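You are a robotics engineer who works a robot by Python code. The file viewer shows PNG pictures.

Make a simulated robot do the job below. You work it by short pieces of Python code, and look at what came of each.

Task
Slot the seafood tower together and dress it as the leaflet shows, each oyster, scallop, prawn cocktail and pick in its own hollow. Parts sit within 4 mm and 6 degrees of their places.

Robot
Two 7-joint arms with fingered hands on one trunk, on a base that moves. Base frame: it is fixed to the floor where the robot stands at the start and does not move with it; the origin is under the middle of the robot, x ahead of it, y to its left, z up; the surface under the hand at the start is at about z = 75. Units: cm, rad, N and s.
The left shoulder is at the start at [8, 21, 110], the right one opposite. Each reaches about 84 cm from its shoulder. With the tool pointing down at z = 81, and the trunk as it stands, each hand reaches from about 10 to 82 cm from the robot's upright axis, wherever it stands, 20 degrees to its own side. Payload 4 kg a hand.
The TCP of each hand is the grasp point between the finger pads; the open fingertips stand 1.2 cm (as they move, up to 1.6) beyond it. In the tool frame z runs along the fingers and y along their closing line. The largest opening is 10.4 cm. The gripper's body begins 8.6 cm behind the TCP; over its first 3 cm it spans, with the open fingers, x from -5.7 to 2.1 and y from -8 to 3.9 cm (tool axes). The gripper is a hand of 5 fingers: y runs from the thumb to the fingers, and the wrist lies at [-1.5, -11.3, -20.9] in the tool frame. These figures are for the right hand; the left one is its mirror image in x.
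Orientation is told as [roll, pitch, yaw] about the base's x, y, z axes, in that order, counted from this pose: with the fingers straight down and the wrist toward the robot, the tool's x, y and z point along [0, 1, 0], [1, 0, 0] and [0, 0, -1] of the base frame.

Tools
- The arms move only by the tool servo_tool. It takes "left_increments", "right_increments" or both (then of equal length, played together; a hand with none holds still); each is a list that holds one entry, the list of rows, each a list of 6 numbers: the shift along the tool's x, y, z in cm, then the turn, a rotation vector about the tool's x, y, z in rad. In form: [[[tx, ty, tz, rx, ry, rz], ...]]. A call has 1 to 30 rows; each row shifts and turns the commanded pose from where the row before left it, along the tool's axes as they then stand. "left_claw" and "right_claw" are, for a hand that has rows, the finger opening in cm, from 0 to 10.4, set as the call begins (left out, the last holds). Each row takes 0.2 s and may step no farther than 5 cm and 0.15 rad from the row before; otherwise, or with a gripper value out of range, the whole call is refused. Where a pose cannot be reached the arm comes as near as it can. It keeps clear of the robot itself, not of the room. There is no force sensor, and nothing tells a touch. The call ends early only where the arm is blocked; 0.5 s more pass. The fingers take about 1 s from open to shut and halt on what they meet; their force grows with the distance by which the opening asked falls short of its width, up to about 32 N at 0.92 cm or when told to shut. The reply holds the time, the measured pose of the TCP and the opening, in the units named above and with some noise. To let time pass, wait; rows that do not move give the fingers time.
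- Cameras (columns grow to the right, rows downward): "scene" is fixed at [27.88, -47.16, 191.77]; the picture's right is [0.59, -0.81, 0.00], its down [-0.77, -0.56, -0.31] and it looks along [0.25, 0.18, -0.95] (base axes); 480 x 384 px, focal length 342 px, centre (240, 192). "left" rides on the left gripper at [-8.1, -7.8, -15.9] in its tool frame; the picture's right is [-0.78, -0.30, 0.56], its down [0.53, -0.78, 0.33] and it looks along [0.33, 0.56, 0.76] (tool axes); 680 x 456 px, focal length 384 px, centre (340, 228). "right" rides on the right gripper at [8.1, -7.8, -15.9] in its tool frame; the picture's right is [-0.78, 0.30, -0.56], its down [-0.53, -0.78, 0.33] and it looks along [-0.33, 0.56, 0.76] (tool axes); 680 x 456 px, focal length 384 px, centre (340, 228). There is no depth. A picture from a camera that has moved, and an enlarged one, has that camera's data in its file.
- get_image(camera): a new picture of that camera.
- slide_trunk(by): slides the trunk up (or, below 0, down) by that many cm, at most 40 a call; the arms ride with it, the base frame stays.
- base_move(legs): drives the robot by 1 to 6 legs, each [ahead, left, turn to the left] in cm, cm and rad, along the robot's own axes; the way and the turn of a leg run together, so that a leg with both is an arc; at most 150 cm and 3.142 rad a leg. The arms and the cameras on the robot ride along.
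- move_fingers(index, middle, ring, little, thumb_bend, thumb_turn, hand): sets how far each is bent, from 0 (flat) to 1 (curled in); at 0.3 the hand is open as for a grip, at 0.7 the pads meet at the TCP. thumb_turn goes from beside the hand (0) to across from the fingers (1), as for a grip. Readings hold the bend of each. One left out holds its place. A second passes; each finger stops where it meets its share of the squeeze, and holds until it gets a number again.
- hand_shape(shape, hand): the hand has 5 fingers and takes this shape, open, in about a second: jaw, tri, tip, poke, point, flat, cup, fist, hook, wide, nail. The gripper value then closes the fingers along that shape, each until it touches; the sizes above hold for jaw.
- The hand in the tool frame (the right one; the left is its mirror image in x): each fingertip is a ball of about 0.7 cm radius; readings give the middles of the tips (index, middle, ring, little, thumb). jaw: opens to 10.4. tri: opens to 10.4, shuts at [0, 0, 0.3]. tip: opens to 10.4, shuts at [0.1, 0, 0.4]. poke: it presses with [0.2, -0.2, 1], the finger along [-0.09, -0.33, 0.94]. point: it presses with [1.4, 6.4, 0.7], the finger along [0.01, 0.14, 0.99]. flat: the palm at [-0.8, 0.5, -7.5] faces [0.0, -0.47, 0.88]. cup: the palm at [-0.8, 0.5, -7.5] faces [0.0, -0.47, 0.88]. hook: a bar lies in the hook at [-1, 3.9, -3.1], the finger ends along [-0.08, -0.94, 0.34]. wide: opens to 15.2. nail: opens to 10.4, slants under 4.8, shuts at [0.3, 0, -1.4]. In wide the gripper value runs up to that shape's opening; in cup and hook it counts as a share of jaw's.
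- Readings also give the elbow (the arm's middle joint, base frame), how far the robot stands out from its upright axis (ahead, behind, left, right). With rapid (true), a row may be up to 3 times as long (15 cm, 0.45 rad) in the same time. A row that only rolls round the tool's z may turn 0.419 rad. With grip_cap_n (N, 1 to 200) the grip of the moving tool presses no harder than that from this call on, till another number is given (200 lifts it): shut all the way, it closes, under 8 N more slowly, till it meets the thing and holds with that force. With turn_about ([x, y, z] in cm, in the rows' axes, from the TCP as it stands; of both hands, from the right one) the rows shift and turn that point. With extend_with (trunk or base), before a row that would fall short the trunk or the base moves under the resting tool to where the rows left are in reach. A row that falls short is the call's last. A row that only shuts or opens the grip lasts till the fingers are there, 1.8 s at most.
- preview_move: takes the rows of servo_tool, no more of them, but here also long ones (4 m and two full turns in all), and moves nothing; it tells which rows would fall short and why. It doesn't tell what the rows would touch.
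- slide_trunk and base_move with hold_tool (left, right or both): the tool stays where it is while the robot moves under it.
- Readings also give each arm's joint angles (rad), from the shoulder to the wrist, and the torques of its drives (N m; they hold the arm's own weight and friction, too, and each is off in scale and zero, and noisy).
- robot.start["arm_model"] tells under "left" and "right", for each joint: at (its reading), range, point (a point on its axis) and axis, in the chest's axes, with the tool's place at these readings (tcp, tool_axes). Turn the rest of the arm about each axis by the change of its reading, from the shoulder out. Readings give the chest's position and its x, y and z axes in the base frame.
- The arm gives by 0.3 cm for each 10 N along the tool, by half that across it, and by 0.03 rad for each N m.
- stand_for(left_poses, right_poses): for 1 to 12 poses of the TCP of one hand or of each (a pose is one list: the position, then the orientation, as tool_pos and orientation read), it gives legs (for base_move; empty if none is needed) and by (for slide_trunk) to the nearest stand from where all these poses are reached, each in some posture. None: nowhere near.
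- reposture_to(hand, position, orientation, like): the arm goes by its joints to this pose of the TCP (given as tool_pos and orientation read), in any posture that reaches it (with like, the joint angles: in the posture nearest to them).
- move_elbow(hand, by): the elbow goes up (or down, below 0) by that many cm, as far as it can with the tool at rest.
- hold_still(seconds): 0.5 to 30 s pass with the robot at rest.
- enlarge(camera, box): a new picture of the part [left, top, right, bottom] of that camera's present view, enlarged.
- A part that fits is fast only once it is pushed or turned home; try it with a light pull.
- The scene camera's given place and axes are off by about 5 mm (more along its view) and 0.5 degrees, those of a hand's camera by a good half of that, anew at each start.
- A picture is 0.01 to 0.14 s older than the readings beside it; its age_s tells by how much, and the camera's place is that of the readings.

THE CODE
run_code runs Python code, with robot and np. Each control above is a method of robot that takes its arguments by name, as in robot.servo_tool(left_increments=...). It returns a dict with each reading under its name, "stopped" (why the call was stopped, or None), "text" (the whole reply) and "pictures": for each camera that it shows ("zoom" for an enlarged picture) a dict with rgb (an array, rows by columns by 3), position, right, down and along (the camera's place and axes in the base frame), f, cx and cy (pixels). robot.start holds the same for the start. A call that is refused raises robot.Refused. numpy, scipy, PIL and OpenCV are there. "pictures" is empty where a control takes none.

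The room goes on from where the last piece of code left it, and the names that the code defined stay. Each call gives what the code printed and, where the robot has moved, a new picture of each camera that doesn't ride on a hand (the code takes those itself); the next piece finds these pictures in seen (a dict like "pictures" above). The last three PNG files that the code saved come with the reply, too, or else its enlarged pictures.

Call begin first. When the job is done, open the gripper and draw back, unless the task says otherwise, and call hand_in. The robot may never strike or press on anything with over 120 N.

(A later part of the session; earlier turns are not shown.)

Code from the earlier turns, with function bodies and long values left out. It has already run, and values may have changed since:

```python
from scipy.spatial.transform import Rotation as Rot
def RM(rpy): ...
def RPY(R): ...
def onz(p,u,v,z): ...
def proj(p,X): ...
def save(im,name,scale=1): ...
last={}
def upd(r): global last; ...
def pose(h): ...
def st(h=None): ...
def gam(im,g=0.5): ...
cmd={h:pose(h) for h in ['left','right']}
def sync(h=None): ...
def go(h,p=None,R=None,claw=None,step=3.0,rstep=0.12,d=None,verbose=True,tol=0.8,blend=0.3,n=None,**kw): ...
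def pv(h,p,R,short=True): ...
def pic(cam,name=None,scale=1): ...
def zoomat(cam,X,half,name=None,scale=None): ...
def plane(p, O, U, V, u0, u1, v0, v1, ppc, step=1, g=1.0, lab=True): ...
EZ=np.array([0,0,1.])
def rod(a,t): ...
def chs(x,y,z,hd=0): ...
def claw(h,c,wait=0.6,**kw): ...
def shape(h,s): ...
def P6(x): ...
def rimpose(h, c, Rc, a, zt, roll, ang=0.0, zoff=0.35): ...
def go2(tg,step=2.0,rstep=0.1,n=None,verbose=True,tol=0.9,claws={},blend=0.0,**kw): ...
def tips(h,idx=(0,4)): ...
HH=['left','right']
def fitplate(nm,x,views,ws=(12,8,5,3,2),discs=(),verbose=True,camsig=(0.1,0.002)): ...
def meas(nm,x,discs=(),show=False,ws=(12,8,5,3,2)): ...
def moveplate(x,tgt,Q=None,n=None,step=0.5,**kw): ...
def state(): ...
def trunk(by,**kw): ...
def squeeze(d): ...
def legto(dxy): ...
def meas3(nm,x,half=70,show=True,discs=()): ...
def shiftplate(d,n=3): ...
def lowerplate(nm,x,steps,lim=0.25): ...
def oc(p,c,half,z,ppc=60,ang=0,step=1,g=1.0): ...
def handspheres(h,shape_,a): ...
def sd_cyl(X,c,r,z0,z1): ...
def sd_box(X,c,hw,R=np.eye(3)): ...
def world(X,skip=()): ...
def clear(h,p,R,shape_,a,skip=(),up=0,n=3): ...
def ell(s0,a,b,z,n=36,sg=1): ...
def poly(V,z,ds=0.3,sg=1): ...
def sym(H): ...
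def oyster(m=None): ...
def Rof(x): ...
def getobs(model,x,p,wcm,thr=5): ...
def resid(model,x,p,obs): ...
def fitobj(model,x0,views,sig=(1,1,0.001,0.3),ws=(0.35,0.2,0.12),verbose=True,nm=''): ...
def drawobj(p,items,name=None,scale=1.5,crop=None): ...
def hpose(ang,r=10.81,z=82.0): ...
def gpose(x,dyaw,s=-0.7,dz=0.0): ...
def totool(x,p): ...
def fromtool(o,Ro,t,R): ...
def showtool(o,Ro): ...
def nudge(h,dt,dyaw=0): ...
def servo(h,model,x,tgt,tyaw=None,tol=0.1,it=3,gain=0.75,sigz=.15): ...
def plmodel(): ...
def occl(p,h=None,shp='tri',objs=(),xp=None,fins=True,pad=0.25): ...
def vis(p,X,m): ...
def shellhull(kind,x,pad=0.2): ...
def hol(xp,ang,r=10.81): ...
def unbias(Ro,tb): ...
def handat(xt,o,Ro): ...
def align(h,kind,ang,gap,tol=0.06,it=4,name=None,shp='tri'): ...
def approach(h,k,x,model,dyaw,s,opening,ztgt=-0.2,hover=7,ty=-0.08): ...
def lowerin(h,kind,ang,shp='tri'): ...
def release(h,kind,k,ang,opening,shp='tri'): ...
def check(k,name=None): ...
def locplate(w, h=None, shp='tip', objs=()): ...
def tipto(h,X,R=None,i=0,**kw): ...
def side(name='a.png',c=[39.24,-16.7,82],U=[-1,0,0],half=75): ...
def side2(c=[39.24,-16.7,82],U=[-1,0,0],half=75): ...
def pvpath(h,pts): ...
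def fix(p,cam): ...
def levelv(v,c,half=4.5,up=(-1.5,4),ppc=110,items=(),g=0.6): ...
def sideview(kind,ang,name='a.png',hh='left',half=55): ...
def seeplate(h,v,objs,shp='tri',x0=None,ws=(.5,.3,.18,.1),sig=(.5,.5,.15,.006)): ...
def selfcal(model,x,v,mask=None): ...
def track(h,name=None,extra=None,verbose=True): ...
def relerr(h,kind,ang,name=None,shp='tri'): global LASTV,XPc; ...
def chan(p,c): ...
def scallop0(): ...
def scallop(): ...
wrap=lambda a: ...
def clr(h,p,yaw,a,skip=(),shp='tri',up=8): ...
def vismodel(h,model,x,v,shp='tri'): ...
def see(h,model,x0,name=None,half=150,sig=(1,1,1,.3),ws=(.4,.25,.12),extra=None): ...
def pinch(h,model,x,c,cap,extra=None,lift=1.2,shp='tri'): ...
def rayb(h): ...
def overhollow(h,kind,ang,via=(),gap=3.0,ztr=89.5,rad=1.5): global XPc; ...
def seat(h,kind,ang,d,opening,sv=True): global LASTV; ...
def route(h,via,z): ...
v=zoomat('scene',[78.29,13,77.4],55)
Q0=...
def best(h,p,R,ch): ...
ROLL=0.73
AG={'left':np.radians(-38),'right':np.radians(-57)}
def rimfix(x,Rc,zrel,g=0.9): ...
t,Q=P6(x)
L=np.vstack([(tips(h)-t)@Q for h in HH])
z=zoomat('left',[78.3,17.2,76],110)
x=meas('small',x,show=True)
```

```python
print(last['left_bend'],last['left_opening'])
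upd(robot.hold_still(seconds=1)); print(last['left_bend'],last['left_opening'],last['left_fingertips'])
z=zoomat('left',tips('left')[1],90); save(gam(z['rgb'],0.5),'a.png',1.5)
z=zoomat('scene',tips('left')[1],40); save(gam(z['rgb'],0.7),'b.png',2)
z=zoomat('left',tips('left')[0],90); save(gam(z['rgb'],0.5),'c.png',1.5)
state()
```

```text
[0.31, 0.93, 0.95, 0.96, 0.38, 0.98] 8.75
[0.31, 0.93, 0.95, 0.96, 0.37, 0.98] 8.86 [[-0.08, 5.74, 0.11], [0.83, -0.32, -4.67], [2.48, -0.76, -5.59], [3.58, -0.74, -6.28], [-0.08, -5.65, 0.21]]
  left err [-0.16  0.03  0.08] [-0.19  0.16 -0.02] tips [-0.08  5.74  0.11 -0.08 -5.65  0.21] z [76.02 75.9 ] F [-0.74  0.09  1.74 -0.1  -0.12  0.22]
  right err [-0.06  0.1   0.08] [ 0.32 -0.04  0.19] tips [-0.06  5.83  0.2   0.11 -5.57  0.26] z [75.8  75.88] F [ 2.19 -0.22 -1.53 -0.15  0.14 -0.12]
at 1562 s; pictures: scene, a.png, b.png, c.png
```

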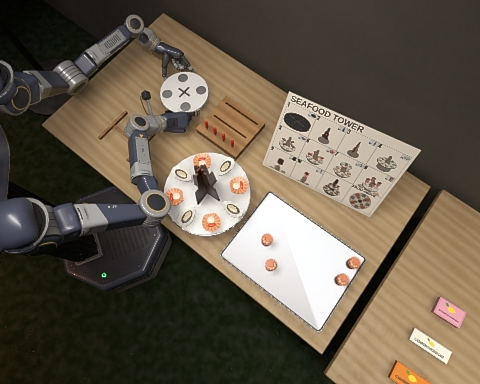

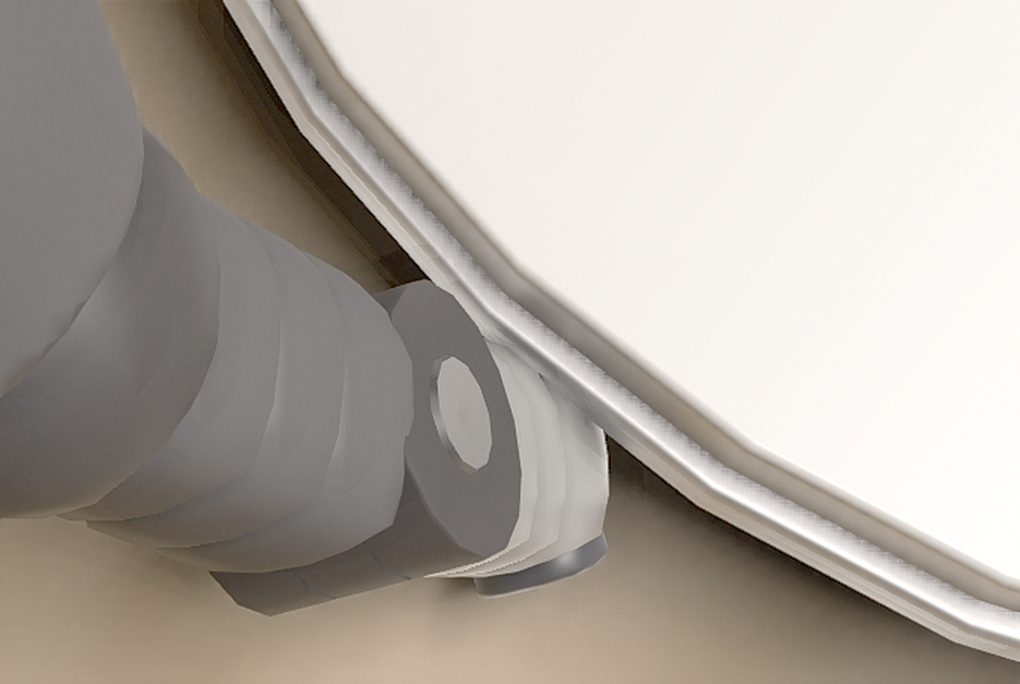

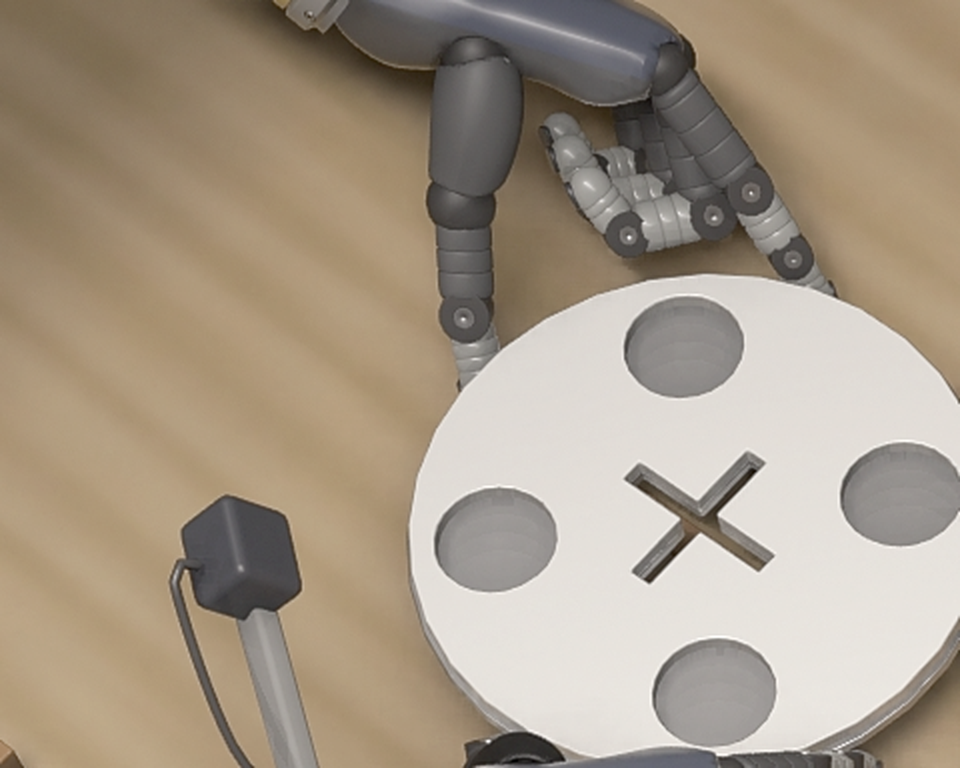

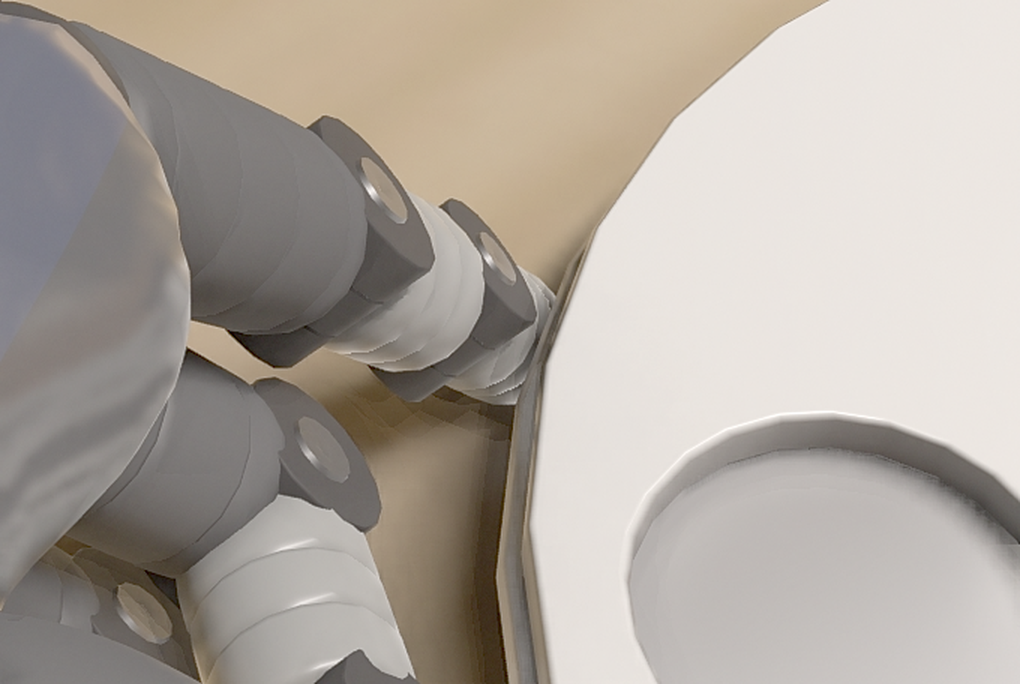

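```python
for h in HH:
    upd(robot.move_fingers(middle=1.0,ring=1.0,little=1.0,hand=h)); print(last[h+'_bend'],last[h+'_fingertips'])
x=meas('small',x)
cmd['left']=(cmd['left'][0]+[0,0,-0.12],cmd['left'][1])
tq0={h:np.array(last[h+'_joint torques']) for h in HH}
for dd in (0.3,0.3):
    squeeze(dd); upd(robot.hold_still(seconds=0.6)); x=meas('small',x); state()
z=zoomat('scene',x[:3],55,'b.png')
```

```text
[0.31, 0.99, 0.99, 1.0, 0.38, 0.97] [[-0.08, 5.74, 0.11], [0.87, -0.57, -5.63], [2.52, -0.91, -6.29], [3.62, -0.87, -6.7], [-0.08, -5.56, 0.14]]
[0.32, 1.0, 1.0, 1.0, 0.37, 0.97] [[-0.06, 5.83, 0.2], [-0.96, -0.57, -5.73], [-2.49, -0.85, -6.11], [-3.59, -0.95, -6.74], [0.11, -5.57, 0.26]]
small [78.43 16.92 77.34] rot [ 0.06 -0.17 -1.84] ['101/133', '118/138'] [[0.05, -0.06, 0.04, 0.01, 0.0, -0.0], [-0.05, 0.06, -0.04, -0.02, 0.01, 0.03]]
  tips r [10.07 10.2  10.1   9.99] z [-1.44 -1.49 -1.51 -1.42]
small [78.38 16.79 77.23] rot [ 0.1  -0.08 -1.74] ['101/137', '120/138'] [[0.0, -0.02, -0.0, 0.02, 0.01, -0.01], [-0.0, 0.02, 0.0, -0.02, -0.01, 0.02]]
  tips r [10.09 10.01  9.88 10.11] z [-1.54 -1.38 -1.51 -1.45]
  left err [-0.02  0.11  0.06] [-0.12  0.25 -0.02] tips [ 0.07  5.91  0.18 -0.15 -5.58  0.14] z [75.71 75.87] F [ 0.74 -1.79 -1.01  0.04  0.33 -0.43]
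  right err [-0.25 -0.03  0.01] [0.42 0.23 0.07] tips [-0.06  5.83  0.2  -0.05 -5.63  0.19] z [75.7  75.77] F [ 2.83  3.18 -1.24 -0.21 -0.01 -0.21]
small [78.52 16.91 77.33] rot [ 0.23 -0.15 -1.55] ['106/138', '118/138'] [[0.03, -0.08, -0.03, 0.05, -0.01, -0.02], [-0.03, 0.08, 0.03, -0.04, -0.0, 0.04]]
  tips r [ 9.88 10.15  9.92 10.  ] z [-1.53 -1.33 -1.52 -1.42]
  left err [0.11 0.4  0.23] [-0.24  0.2   0.38] tips [ 0.1   5.91  0.23  0.   -5.63 -0.02] z [75.84 76.04] F [-1.06 -3.09 -0.62  0.01  0.47 -0.73]
  right err [-0.16 -0.21  0.06] [ 0.31  0.09 -0.1 ] tips [-0.08  5.79  0.19 -0.06 -5.66  0.08] z [75.76 75.88] F [ 3.89  5.77 -2.53 -0.05 -0.07  0.05]
at 1569 s; pictures: scene, b.png
```

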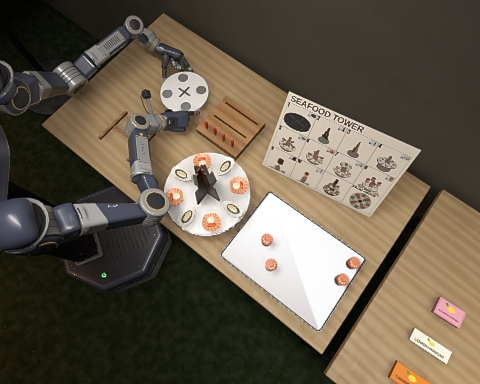

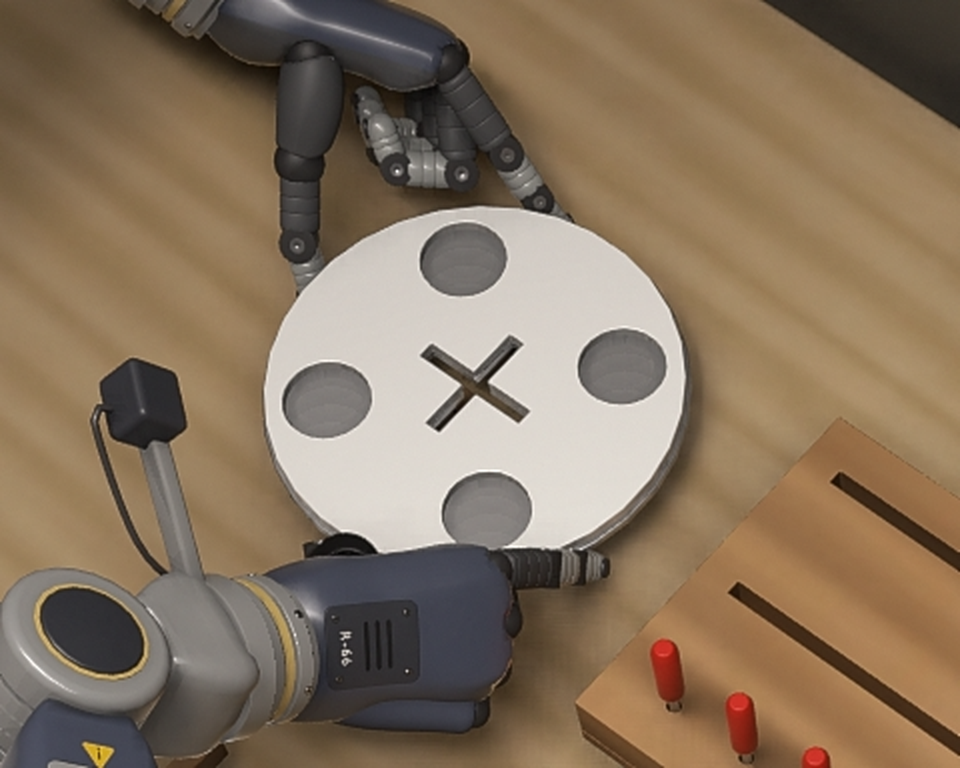

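```python
squeeze(0.45); upd(robot.hold_still(seconds=0.6)); x=meas('small',x); state()
trunk(1.2); upd(robot.hold_still(seconds=0.6)); x=meas('small',x+[0,0,1,0,0,0]); state()
upd(robot.hold_still(seconds=3)); x=meas('small',x,show=True); state()
z=zoomat('scene',x[:3],55,'c.png')
```

```text
small [78.53 17.   77.35] rot [ 0.82 -0.04 -1.92] ['107/135', '118/139'] [[0.06, -0.06, 0.01, 0.02, 0.01, -0.0], [-0.06, 0.06, -0.01, -0.02, -0.01, 0.03]]
  tips r [9.86 9.93 9.9  9.91] z [-1.56 -1.61 -1.62 -1.41]
  left err [0.22 0.64 0.22] [-0.08  0.22  0.67] tips [ 0.2   6.11  0.11  0.12 -5.58  0.1 ] z [75.84 75.87] F [-8.2  -5.07 -0.24  0.13 -0.24  0.04]
  right err [-0.34 -0.31  0.09] [ 0.41  0.36 -0.1 ] tips [-0.33  5.78  0.21 -0.07 -5.72  0.07] z [75.59 75.94] F [10.39 10.13 -3.29 -0.58  0.13 -0.63]
small [78.6  16.78 78.31] rot [ 1.4  -0.25 -1.82] ['114/139', '119/140'] [[0.04, -0.05, -0.02, 0.05, 0.02, -0.01], [-0.04, 0.05, 0.02, -0.05, -0.03, 0.03]]
  tips r [9.96 9.92 9.96 9.96] z [-1.53 -1.57 -1.45 -1.7 ]
  left err [0.31 0.43 0.14] [-0.15  0.13  0.67] tips [ 0.33  6.11  0.09  0.12 -5.58  0.1 ] z [76.9  76.98] F [-6.85 -4.4   2.24  0.11 -0.2   0.03]
  right err [-0.23 -0.32 -0.23] [ 0.11  0.3  -0.38] tips [-0.33  6.01  0.05 -0.28 -5.74  0.16] z [76.62 76.58] F [ 5.87  5.94  4.94 -0.13  0.14 -0.04]
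small [78.59 16.78 78.3 ] rot [ 1.4  -0.24 -1.81] ['112/139', '119/140'] [[0.04, -0.05, -0.03, 0.06, 0.02, -0.01], [-0.04, 0.05, 0.03, -0.05, -0.02, 0.03]]
  tips r [9.96 9.92 9.96 9.96] z [-1.53 -1.56 -1.55 -1.7 ]
  left err [0.3  0.43 0.14] [-0.15  0.13  0.67] tips [ 0.33  6.11  0.09  0.12 -5.58  0.1 ] z [76.9  76.98] F [-5.83 -4.99  1.78  0.09 -0.01 -0.18]
  right err [-0.24 -0.32 -0.24] [ 0.11  0.3  -0.38] tips [-0.44  5.92  0.08 -0.28 -5.74  0.16] z [76.51 76.57] F [ 6.13  5.97  4.97 -0.11  0.21 -0.05]
at 1575 s; pictures: scene, a.png, b.png, c.png
```

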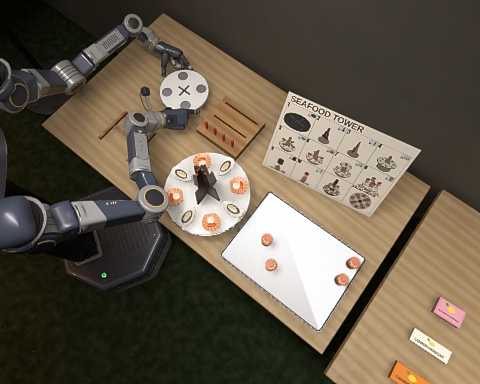

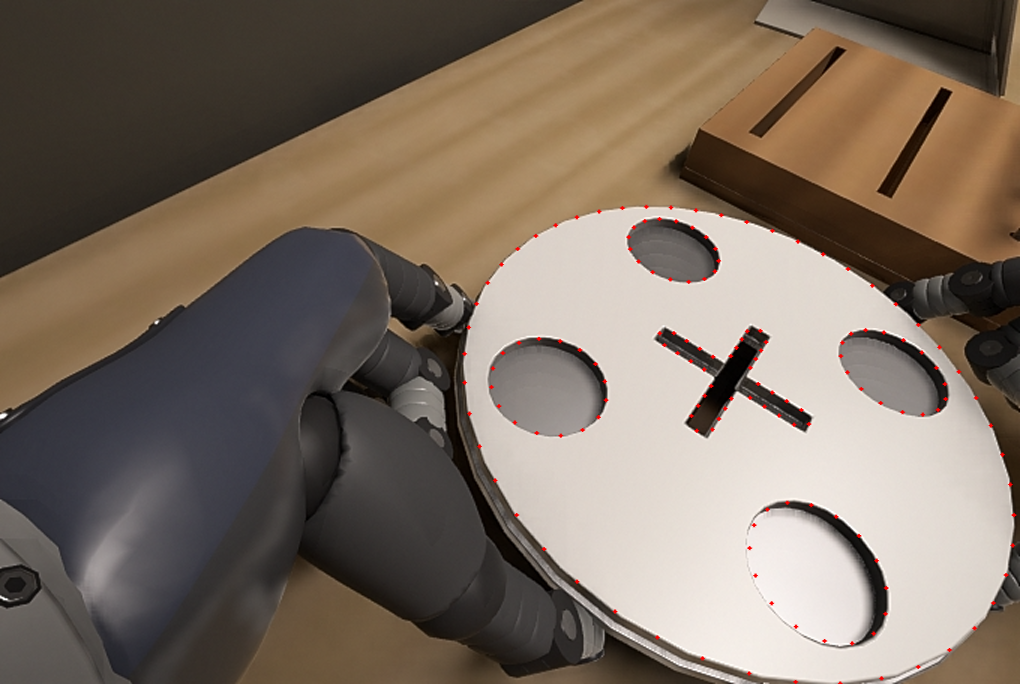

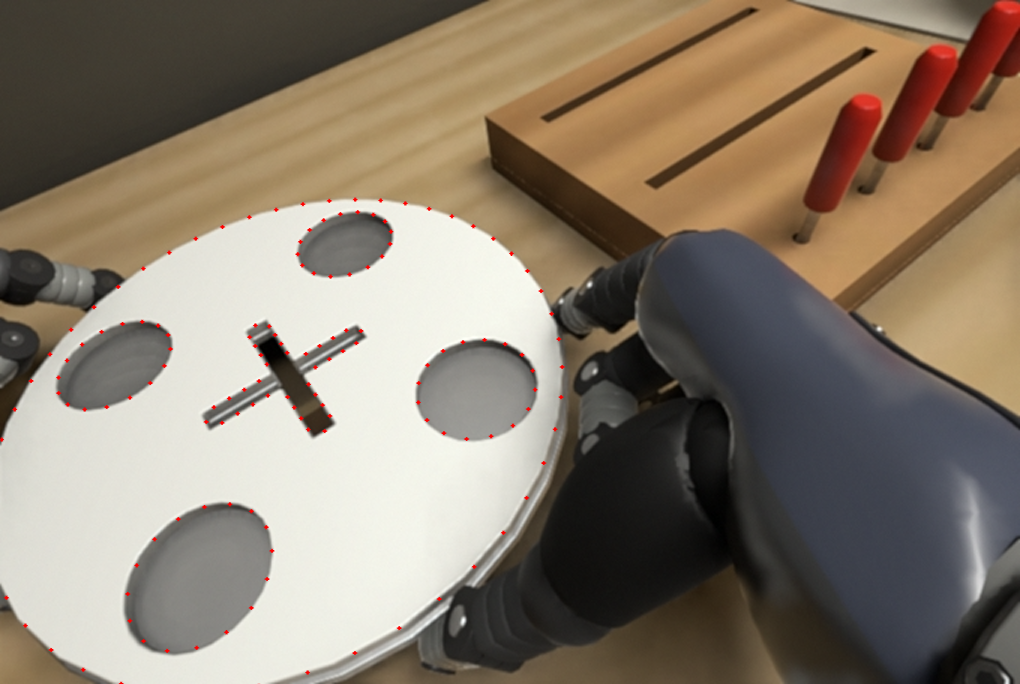

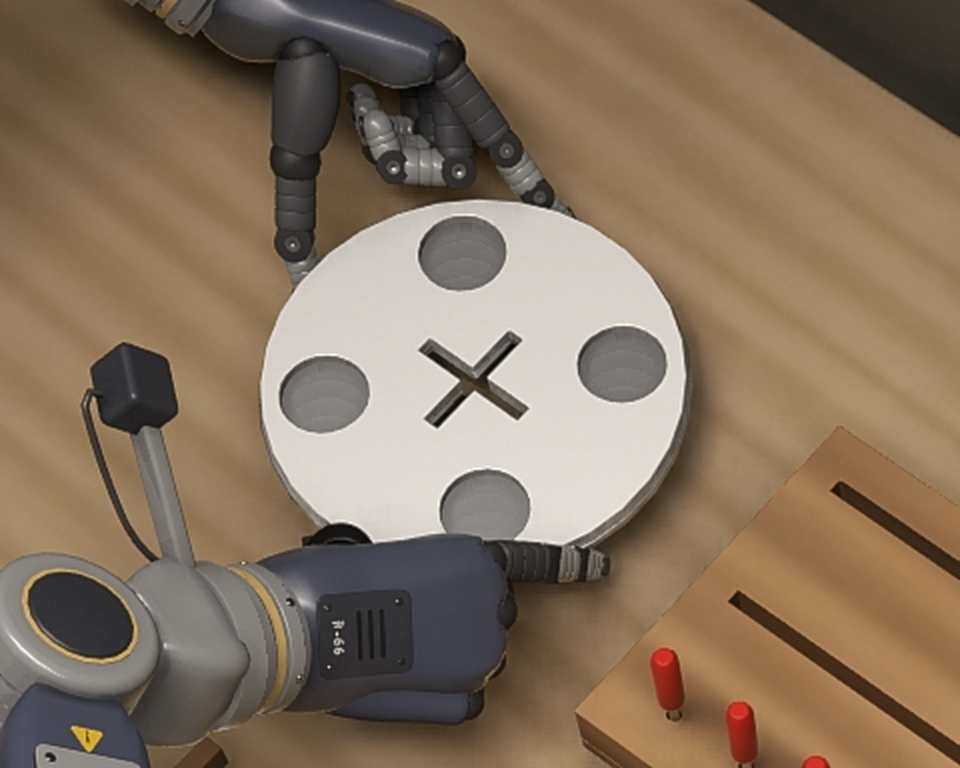

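```python
squeeze(0.15); upd(robot.hold_still(seconds=0.5)); x=meas('small',x)
x=moveplate(x,x[:3]+[0,0,0.3],rod(EZ,x[5]),n=4); upd(robot.hold_still(seconds=0.6)); x=meas('small',x); state()
trunk(6); x=meas('small',x+[0,0,6,0,0,0])
dzz=107.5-x[2]; print(last['trunk travel left (down, up)'],dzz)
trunk(dzz); upd(robot.hold_still(seconds=0.6)); x=meas('small',x+[0,0,dzz,0,0,0]); state()
```

```text
small [78.55 16.8  78.27] rot [ 1.65 -0.64 -1.73] ['114/138', '117/137'] [[0.01, 0.0, 0.01, 0.03, 0.0, -0.02], [-0.01, -0.0, -0.01, -0.04, 0.0, 0.02]]
  tips r [9.92 9.85 9.9  9.92] z [-1.57 -1.71 -1.5  -1.7 ]
small [78.57 16.76 78.57] rot [ 0.07  0.29 -1.87] ['115/139', '118/138'] [[0.05, -0.03, -0.01, 0.03, -0.01, -0.04], [-0.05, 0.03, 0.01, -0.02, 0.0, 0.06]]
  tips r [9.88 9.86 9.91 9.86] z [-1.53 -1.57 -1.53 -1.73]
  left err [0.3  0.46 0.13] [ 0.02 -0.02  0.77] tips [ 0.33  6.11  0.09  0.09 -5.63  0.11] z [77.   77.01] F [-5.94 -5.11  2.   -0.01  0.07 -0.36]
  right err [-0.29 -0.34 -0.29] [ 0.07  0.17 -0.75] tips [-0.44  6.01  0.1  -0.28 -5.74  0.16] z [77.05 76.89] F [ 7.43  6.96  4.87 -0.15  0.28 -0.07]
small [78.43 17.03 84.19] rot [ 1.07 -0.79 -2.82] ['13/26', '12/17'] [[-0.03, -0.03, 0.04, -0.0, 0.0, -0.02], [0.03, 0.03, -0.04, -0.01, 0.01, 0.02]]
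  tips r [8.86 9.23 9.14 9.26] z [-1.18 -1.13 -0.58 -0.75]
[-54.7, 29.3] 23.311249877476172
small [ 78.38  16.79 107.25] rot [-2.89  4.18 -4.92] ['14/19', '15/16'] [[-0.13, -0.01, 0.01, 0.01, -0.01, -0.02], [0.13, 0.01, -0.01, -0.01, 0.01, -0.0]]
  tips r [9.15 9.49 8.78 9.13] z [-0.21 -0.48 -1.2  -1.34]
  left err [0.04 0.2  0.03] [-0.07  0.06 -0.09] tips [ 0.01  5.75  0.35 -0.09 -5.51  0.11] z [106.25 106.36] F [ 2.19  0.18 -0.4   0.01  0.31 -0.4 ]
  right err [-0.05  0.04 -0.06] [ 0.23 -0.07  0.06] tips [-0.06  5.73  0.34 -0.03 -5.48  0.21] z [106.65 106.56] F [ 2.02  1.64  2.6  -0.1   0.48 -0.29]
at 1584 s; pictures: scene
```

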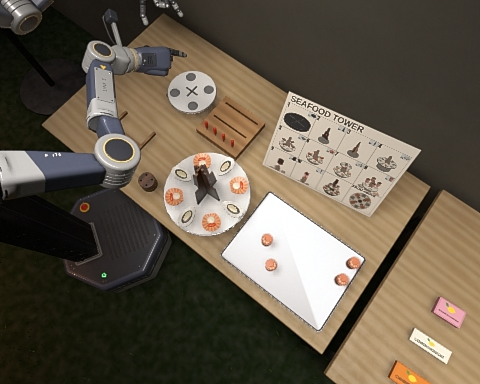

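```python
z=zoomat('scene',[79,12,77],55,'a.png'); pl=pic('left','b.png',1.5); pr=pic('right','c.png',1.5)
c0=onz(pic('scene'),192,92,77.2); print(c0)
xs,_=fitplate('small',np.r_[c0,0,0,0.0],[z],ws=(14,10,8,5,3,2))
xs2,_=fitplate('small',xs,[z,pl,pr],ws=(8,5,3,2))
```

```text
[80.3  14.64 77.2 ]
small [80.56 14.88 77.22] rot [-0.11 -0.05 -3.4 ] ['148/150'] [[-0.0, -0.0, -0.0, -0.0, 0.0, 0.0]]
small [80.5  14.8  77.35] rot [-0.11  0.08 -3.37] ['150/150', '78/83', '93/99'] [[0.0, -0.0, -0.0, -0.0, 0.0, -0.0], [-0.03, 0.03, 0.05, -0.01, 0.03, -0.03], [0.03, 0.14, 0.01, 0.09, -0.02, 0.04]]
at 1584 s; pictures: a.png, b.png, c.png
```

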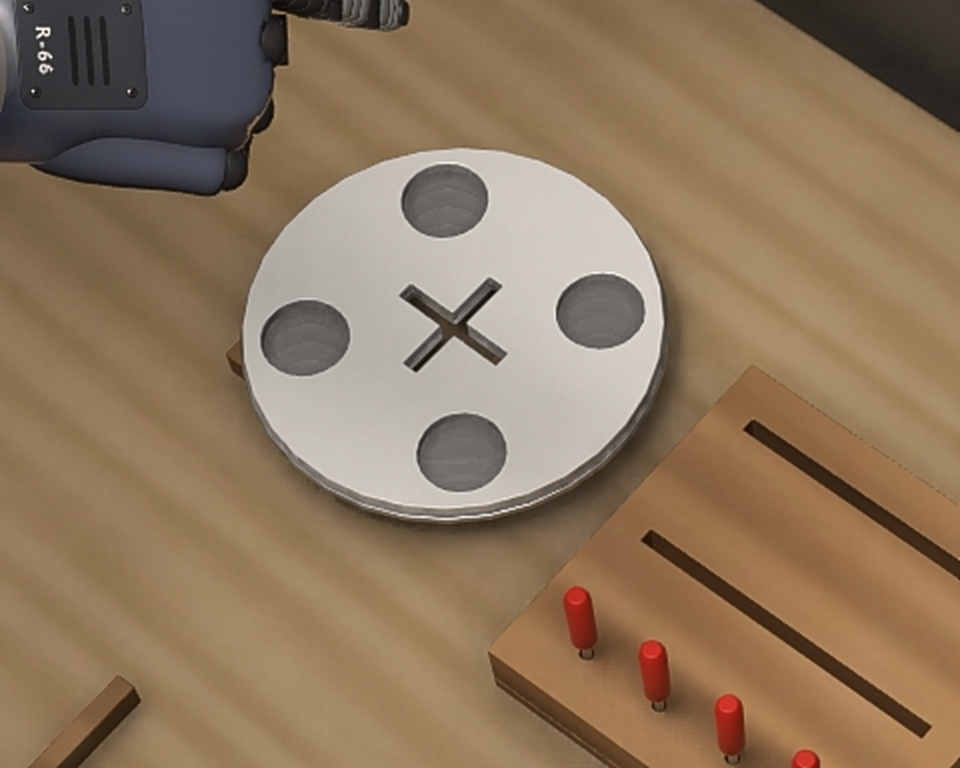

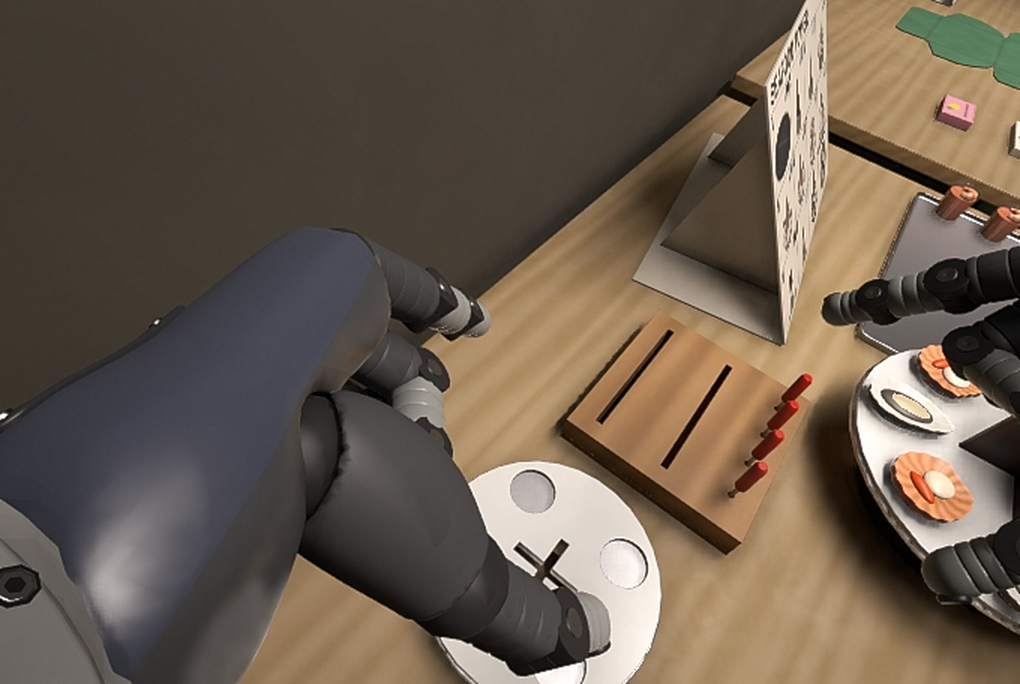

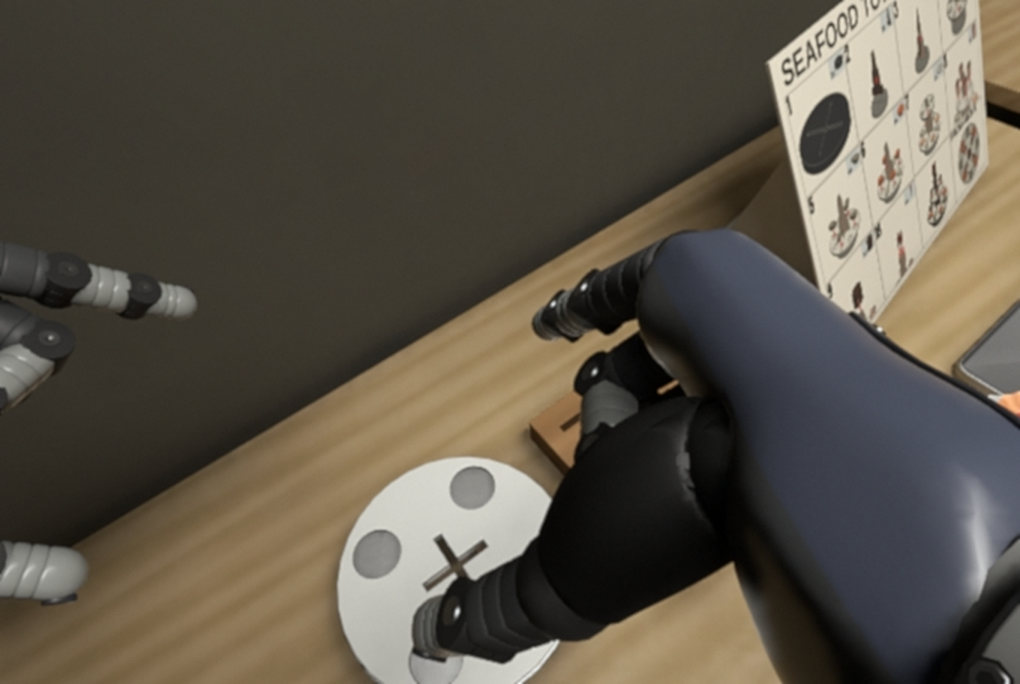

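```python
print('batten corner',onz(z,232/2,355/2,76.2))
XSM=xs2.copy()
def pinchpose(h,c,az,var,tilt,a,ro=10.2,zo=-1.45):
    # outer tip centre at radius ro, height zo under the plate top; var 'F' fingers outside, 'T' thumb outside
    u=np.array([np.cos(az),np.sin(az),0]); out=u*np.cos(tilt)-EZ*np.sin(tilt); zt=-u*np.sin(tilt)-EZ*np.cos(tilt)
    y=out if var=='F' else -out; R=np.c_[np.cross(y,zt),y,zt]
    P=np.array(c[:3],float)+u*ro+EZ*zo
    return P-R@np.array([0,a if var=='F' else -a,0.4 if var=='F' else 0.3]),R
Q0={'left':Q0['left']+[[0.5,1.3,-1.5,1.0,1.5,-1.2,2.0],[0.3,1.2,-1.2,1.0,0,-1.2,1.5],[0.5,1.2,-1.2,1.0,1.5,-1.5,-2]],'right':Q0['right']+[[0.0,1.2,-1.5,1.3,0,-1.2,2.3],[0.5,1.2,-1.2,1.0,1.5,-1.5,-2],[0.3,1.3,-1.5,1.2,1.4,-1.4,2.0]]}
c1=np.array([76.6,18.7,77.35]); y1=np.radians(-3.4)
for h,azs in (('left',(45,135)),('right',(225,315))):
  for az in azs:
    for var,tilt in (('F',0.55),('T',0.58)):
        p,R=pinchpose(h,c1,np.radians(az)+y1,var,tilt,2.0)
        cl=clear(h,p,R,'tri',2.0,skip=('small',),up=6,n=3); o=[]
        for b in [(16,25.4,-0.55),(16,22,0),(14,15,0.4)]:
            r=best(h,p,R,chs(b[0],b[1],112,b[2])); o.append(None if r is None else (round(r[2],2),r[0].round(1).tolist(),r[3][3].round(0).tolist()))
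        print(h,az,var,cl); [print('     ',t) for t in o]
```

```text
batten corner [73.98 22.56 76.2 ]
left 45 F [(-0.25, 'table'), (19.47, 'rack'), (35.15, 'big')]
      (np.float64(0.69), [0.8, 1.4, -1.6, 0.9, 1.3, -1.4, 1.5], [62.0, 48.0, 106.0])
      None
      None
left 45 T [(-0.13, 'table'), (18.25, 'rack'), (34.16, 'big')]
      None
      None
      None
left 135 F [(-0.25, 'table'), (19.62, 'rack'), (27.61, 'cap')]
      (np.float64(0.71), [-0.7, 1.4, 1.8, 1.6, -1.4, -1.4, 1.9], [43.0, 11.0, 106.0])
      (np.float64(0.73), [-0.9, 1.4, 1.6, 1.1, -1.5, -1.5, 2.1], [40.0, 18.0, 106.0])
      (np.float64(0.79), [-0.8, 1.3, 1.0, 0.4, -1.0, -1.6, 2.4], [39.0, 25.0, 102.0])
left 135 T [(-0.13, 'table'), (18.94, 'rack'), (25.76, 'cap')]
      (np.float64(0.52), [0.6, -0.1, 0.1, 1.8, 1.1, -1.0, -1.2], [29.0, 39.0, 82.0])
      (np.float64(0.41), [0.7, 0.3, -1.0, 1.5, 1.2, -0.7, -0.9], [30.0, 50.0, 83.0])
      (np.float64(0.46), [-0.1, 0.6, -0.4, 1.0, 1.3, -0.9, -1.3], [28.0, 43.0, 86.0])
right 225 F [(-0.25, 'table'), (4.7, 'rack'), (12.94, 'big')]
      (np.float64(0.8), [-0.9, 1.3, 1.2, 0.4, -1.1, -1.5, 2.4], [38.0, 15.0, 103.0])
      (np.float64(0.72), [-0.9, 1.4, 1.7, 1.2, -1.5, -1.4, 2.1], [41.0, 25.0, 106.0])
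      (np.float64(0.71), [-0.7, 1.4, 1.7, 1.4, -1.5, -1.4, 2.1], [41.0, 26.0, 106.0])
right 225 T [(-0.13, 'table'), (0.83, 'O4'), (0.96, 'S2')]
      (np.float64(0.52), [0.0, 0.7, -0.8, 1.1, 1.5, -0.7, -1.1], [26.0, -7.0, 87.0])
      (np.float64(0.44), [0.8, 0.2, -0.8, 1.6, 1.1, -0.8, -1.0], [26.0, -3.0, 82.0])
      (np.float64(0.52), [1.0, -0.1, -0.5, 1.8, 1.0, -0.9, -1.1], [26.0, -0.0, 82.0])
right 315 F [(-0.25, 'table'), (2.76, 'rack'), (23.24, 'big')]
      None
      None
      (np.float64(0.7), [0.5, 1.3, -1.6, 0.7, 1.3, -1.4, 1.4], [58.0, -7.0, 105.0])
right 315 T [(-0.13, 'table'), (3.72, 'rack'), (13.95, 'leaflet')]
      None
      None
      None
at 1584 s; pictures: none, as the robot has not moved
```

```python
c1=np.array([76.2,18.0,77.35]); y1=np.radians(-33)
for h,az,var,tilt in (('left',45,'F',0.55),('right',225,'T',0.58)):
    p,R=pinchpose(h,c1,np.radians(az)+y1,var,tilt,2.0); r=best(h,p,R,chs(16,25.4,111,-0.55))
    print(h,p,RPY(R),clear(h,p,R,'tri',2.0,skip=('small',),up=6,n=3),None if r is None else (round(r[2],2),r[0].round(2).tolist(),r[3][3].round(0).tolist(),r[3][5].round(0).tolist()))
go2({'left':(cmd['left'][0]+[1,2,0],cmd['left'][1]),'right':(cmd['right'][0]+[-2,-1,0],cmd['right'][1])},verbose=False)
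trunk(-12); trunk(-10,hold_tool='both'); sync(); st(); print(last['chest position'])
Rr=pinchpose('right',c1,np.radians(225)+y1,'T',0.58,2.0)[1]
pv('right',[60,6,96],Rr,short=False); pv('left',[80.8,21,92],RM([0,0,-0.06]),short=False)
```

```text
left [84.71 19.81 77.29] [-0.    0.55  0.21] [(-0.25, 'table'), (15.69, 'rack'), (31.33, 'leaflet')] (np.float64(0.68), [0.54, 1.37, -1.54, 0.64, 1.35, -1.37, 0.88], [63.0, 41.0, 105.0], [86.0, 22.0, 101.0])
right [67.7  16.19 77.25] [ 0.   -0.58  0.21] [(-0.13, 'table'), (4.88, 'cap'), (8.16, 'O4')] (np.float64(0.28), [-0.21, 0.36, -0.71, 1.43, -0.08, -0.51, 0.34], [20.0, -1.0, 83.0], [48.0, 10.0, 89.0])
left pos [83.66, 24.86, 94.72] rpy [-0.762, -0.013, -0.659] open 9.78 q [0.935, 0.96, -0.618, 0.986, 1.415, -1.461, -0.197] elb [55.39, 49.13, 100.04]
right pos [70.05, 12.32, 95.06] rpy [0.706, -0.018, -0.994] open 9.63 q [-0.059, 1.162, -1.438, 1.491, 0.26, -1.365, 2.243] elb [35.05, -11.51, 106.55]
[16.35, 25.4, 118.65]
right [60  6 96] [ 0.   -0.58  0.21] every row is in reach
right fingertips at the last pose, as now bent (base frame): [[64.8, 6.8, 98.8], [56.5, 4.2, 100.4], [56.4, 2.6, 100.7], [56.4, 1.5, 101.1], [55.5, 5.0, 92.8]]
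left [80.8 21.  92. ] [ 0.    0.   -0.06] every row is in reach
left fingertips at the last pose, as now bent (base frame): [[86.5, 20.6, 91.7], [80.1, 21.9, 97.7], [79.9, 23.5, 98.2], [80.0, 24.6, 98.7], [75.2, 21.2, 91.9]]
at 1590 s; pictures: scene
```

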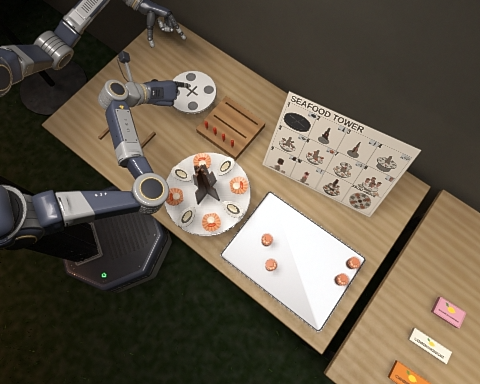

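```python
go('right',[59,9,97],Rr); st('right')
shape('left','tip')
def hollowpos(x,k): a=x[5]+np.radians(45+90*k); return x[:3]+6.61*np.array([np.cos(a),np.sin(a),0])
x=XSM.copy(); m=(hollowpos(x,0)+hollowpos(x,1))/2; Rl=RM([0,0,x[5]])
go('left',[m[0],m[1],90],Rl,claw=7.9)
trunk(-7.5); st()
x=meas('small',x,show=True); print(hollowpos(x,0),hollowpos(x,1),tips('left'))
```

```text
right at [58.96  8.93 96.87] err [-0.04 -0.07 -0.13] rerr [-0.35  0.28 -0.1 ] open 9.63
right pos [58.96, 8.93, 96.87] rpy [-0.006, -0.574, 0.211] open 9.63 q [0.456, 1.478, -1.946, 2.021, -0.045, -0.82, 1.644] elb [26.5, -23.1, 116.17]
left at [80.67 19.4  89.89] err [-0.1  -0.07 -0.11] rerr [-0.06  0.   -0.13] open 7.81
left pos [80.52, 19.25, 82.46] rpy [-0.001, 0.0, -0.061] open 7.81 q [0.759, 0.881, -1.059, 1.553, 0.298, -1.531, 0.855] elb [55.69, 45.63, 91.38]
right pos [58.81, 8.94, 89.53] rpy [-0.004, -0.574, 0.209] open 9.63 q [0.454, 1.484, -1.95, 2.023, -0.049, -0.82, 1.655] elb [26.64, -22.76, 109.48]
small [80.41 14.77 77.42] rot [ 0.01 -0.04 -3.39] ['79/129', '140/141'] [[0.01, 0.01, 0.04, -0.01, -0.03, -0.02], [-0.01, -0.01, -0.04, 0.0, 0.05, 0.02]]
  tips r [ 6.28  6.66 17.38 26.85] z [ 4.67  4.65 14.95  8.98]
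[85.35 19.16 77.42] [76.02 19.71 77.42] [[85.13 18.91 82.09]
 [75.78 19.56 82.06]]
at 1598 s; pictures: scene, a.png, b.png
```

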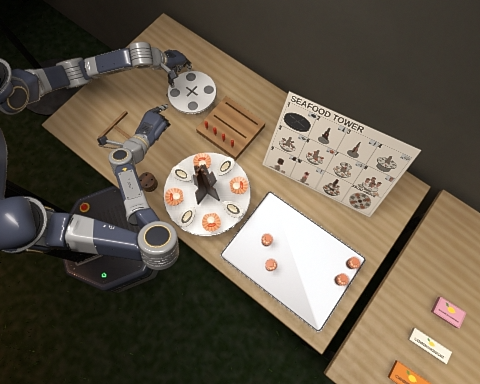

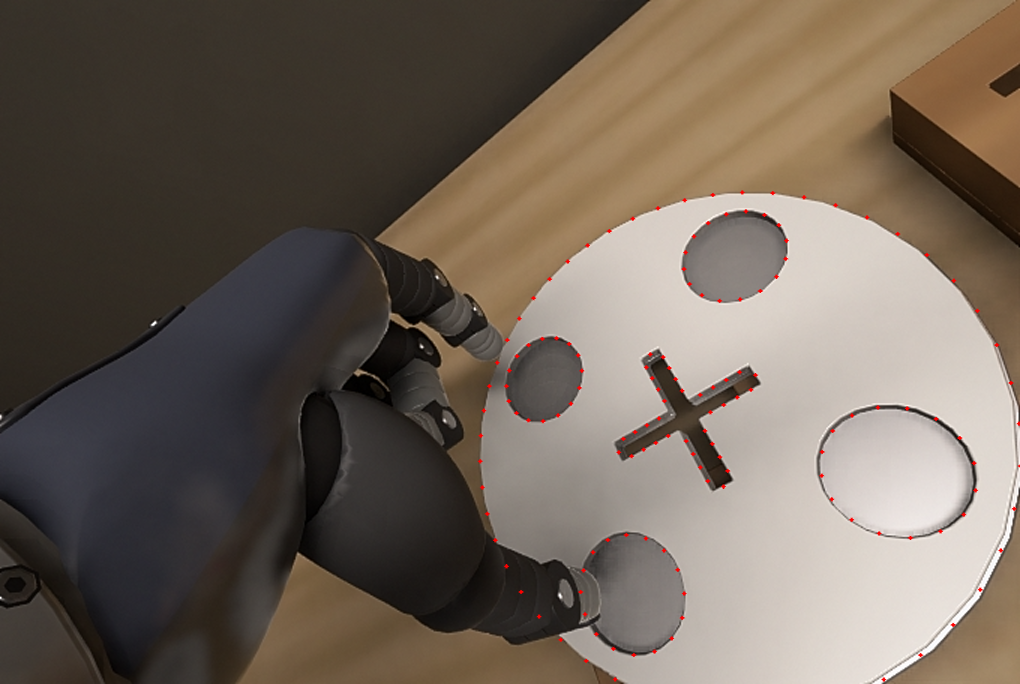

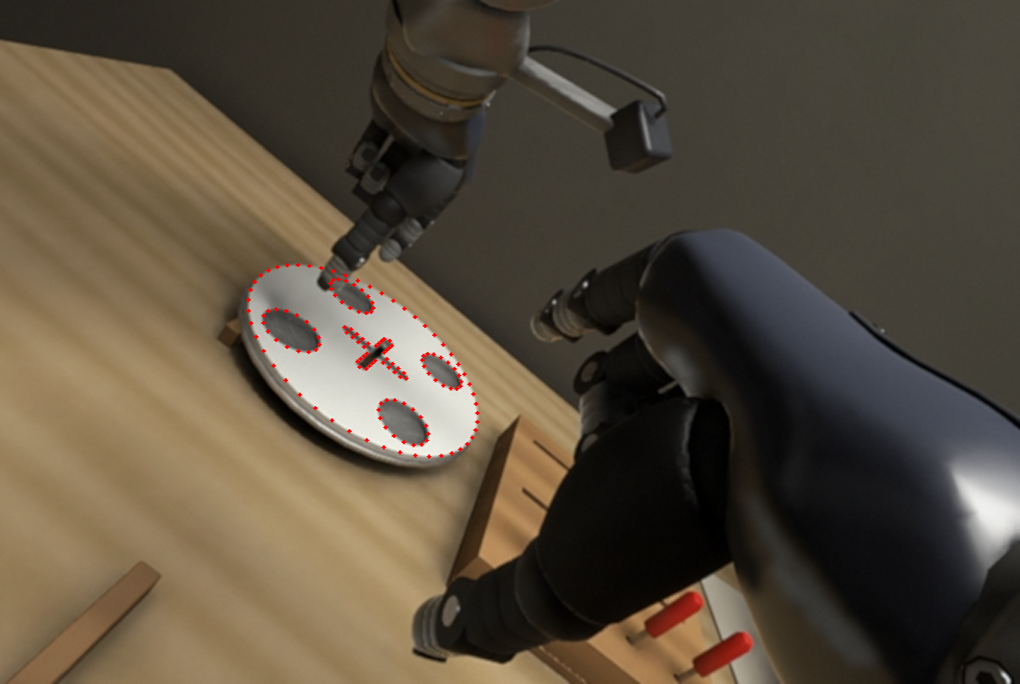

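```python
x,vv=fitplate('small',x,[pic('left'),pic('right')])
def withcam(z,c): 
    q=dict(z); 
    for k in ('position','right','down','along'): q[k]=c[k]
    return q
cr=vv[1]['position']; d=x[:3]-cr; d[2]=0; d/=np.linalg.norm(d); U=np.array([d[1],-d[0],0])
z=withcam(zoomat('right',x[:3]-d*9.5,60),vv[1]); a=plane(z,x[:3]-d*9.5,U,[0,0,1],-3,3,-3,1,150,0.5,0.5)
cl=vv[0]['position']; hp=hollowpos(x,3); d=hp-cl; d[2]=0; d/=np.linalg.norm(d); U=np.array([d[1],-d[0],0])
z=withcam(zoomat('left',hp,60),vv[0]); b=plane(z,hp+d*1.94,U,[0,0,1],-3,3,-2,1,150,0.5,0.8)
save(np.vstack([a,b]),'a.png'); print(cr,cl)
```

```text
small [80.41 14.77 77.42] rot [ 0.   -0.04 -3.39] ['79/129', '140/141'] [[0.01, 0.01, 0.04, -0.01, -0.03, -0.02], [-0.01, -0.01, -0.04, 0.0, 0.05, 0.02]]
[42.73 13.77 98.49] [72.23 11.82 98.22]
at 1598 s; pictures: a.png
```

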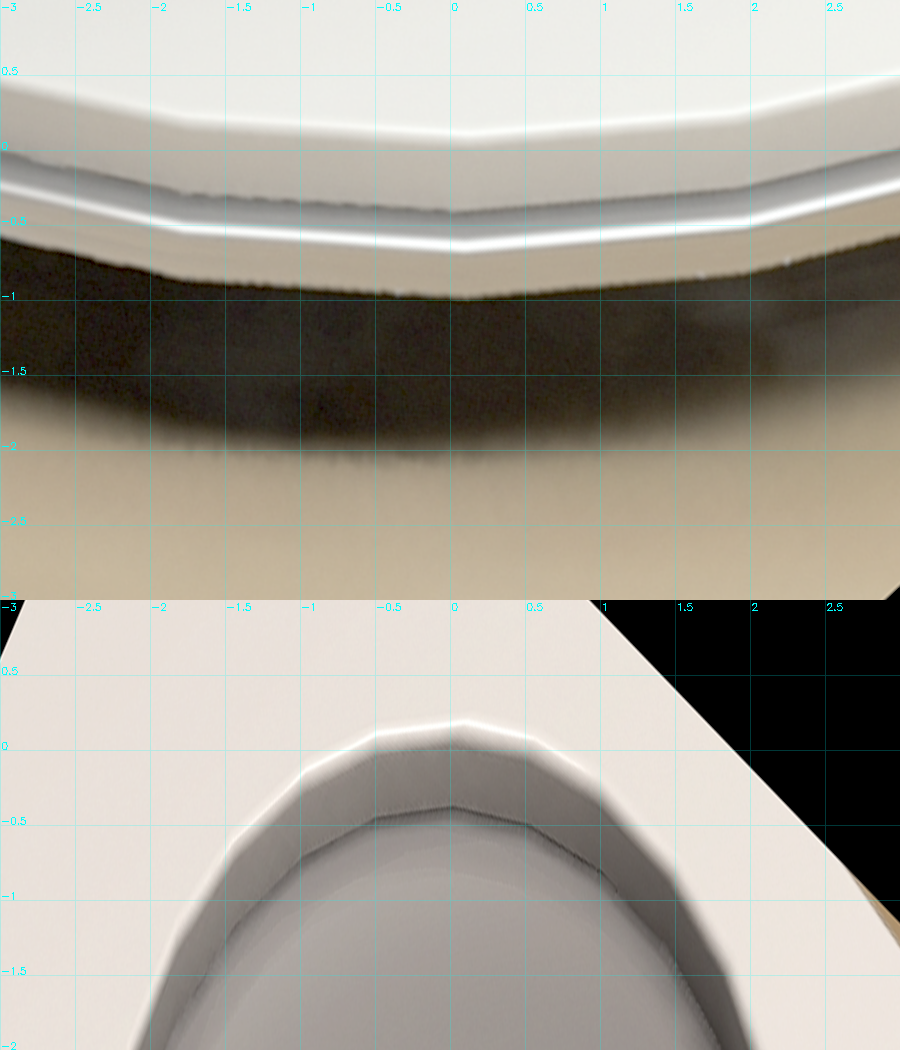

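```python
m=(hollowpos(x,0)+hollowpos(x,1))/2; t=tips('left').mean(0)
go('left',d=[m[0]-t[0],m[1]-t[1],-3.0],step=1.0); x=meas('small',x)
t=tips('left').mean(0); trunk(-(t[2]-x[2]-0.32)); x=meas('small',x)
claw('left',5.4,1.0,grip_cap_n=8); x=meas('small',x,show=True)
def slide(x,tc,ty,n=6):
    Q=rod(EZ,ty-x[5]); p,R=cmd['left']; c=np.r_[x[:2],p[2]]; go('left',np.r_[tc,p[2]]+Q@(p-c),Q@R,n=n,blend=0,tol=1.0); return np.r_[tc,x[2],0,0,ty]
x=slide(x,[79.0,15.9],np.radians(-10)); x=meas('small',x,show=True,ws=(16,12,8,5,3,2))
```

```text
left at [80.87 19.58 79.35] err [-0.1  -0.07 -0.12] rerr [ 0.07 -0.   -0.09] open 7.81
small [80.45 14.76 77.41] rot [ 0.11 -0.05 -3.36] ['65/114', '135/137'] [[0.05, -0.0, 0.04, -0.04, -0.02, -0.01], [-0.05, 0.0, -0.04, 0.03, 0.05, 0.02]]
  tips r [ 6.74  6.71 17.29 26.76] z [ 1.55  1.53 14.87  8.9 ]
small [80.43 14.71 77.5 ] rot [ 0.14  0.   -3.35] ['58/105', '131/133'] [[0.06, 0.09, -0.02, -0.03, -0.02, -0.01], [-0.06, -0.09, 0.02, 0.01, 0.02, -0.02]]
  tips r [ 6.7   6.7  17.18 26.65] z [ 0.41  0.38 13.61  7.64]
left open 5.42 [0.49, 0.93, 0.95, 0.96, 0.49, 1.0] [[-0.03, 3.35, 0.47], [0.94, -0.37, -4.82], [2.42, -0.67, -5.59], [3.64, -0.69, -6.2], [0.02, -3.53, 0.31]]
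small [80.4  14.69 77.47] rot [ 0.1  -0.07 -3.37] ['62/105', '134/136'] [[0.02, 0.08, -0.04, -0.02, -0.01, -0.02], [-0.02, -0.08, 0.04, 0.01, 0.0, -0.02]]
  tips r [ 5.93  5.9  17.23 26.71] z [ 0.3   0.47 13.55  7.58]
left at [79.95 20.63 78.13] err [-0.16 -0.11 -0.07] rerr [ 0.13 -0.2  -0.07] open 5.53
small [80.17 14.94 77.39] rot [ 0.07  0.02 -3.18] ['64/113', '132/135'] [[0.08, 0.05, 0.03, -0.04, -0.01, 0.0], [-0.08, -0.05, -0.03, 0.02, 0.04, -0.01]]
  tips r [ 6.04  7.2  17.13 26.58] z [ 0.32  0.37 13.59  7.62]
at 1604 s; pictures: scene, a.png, b.png
```

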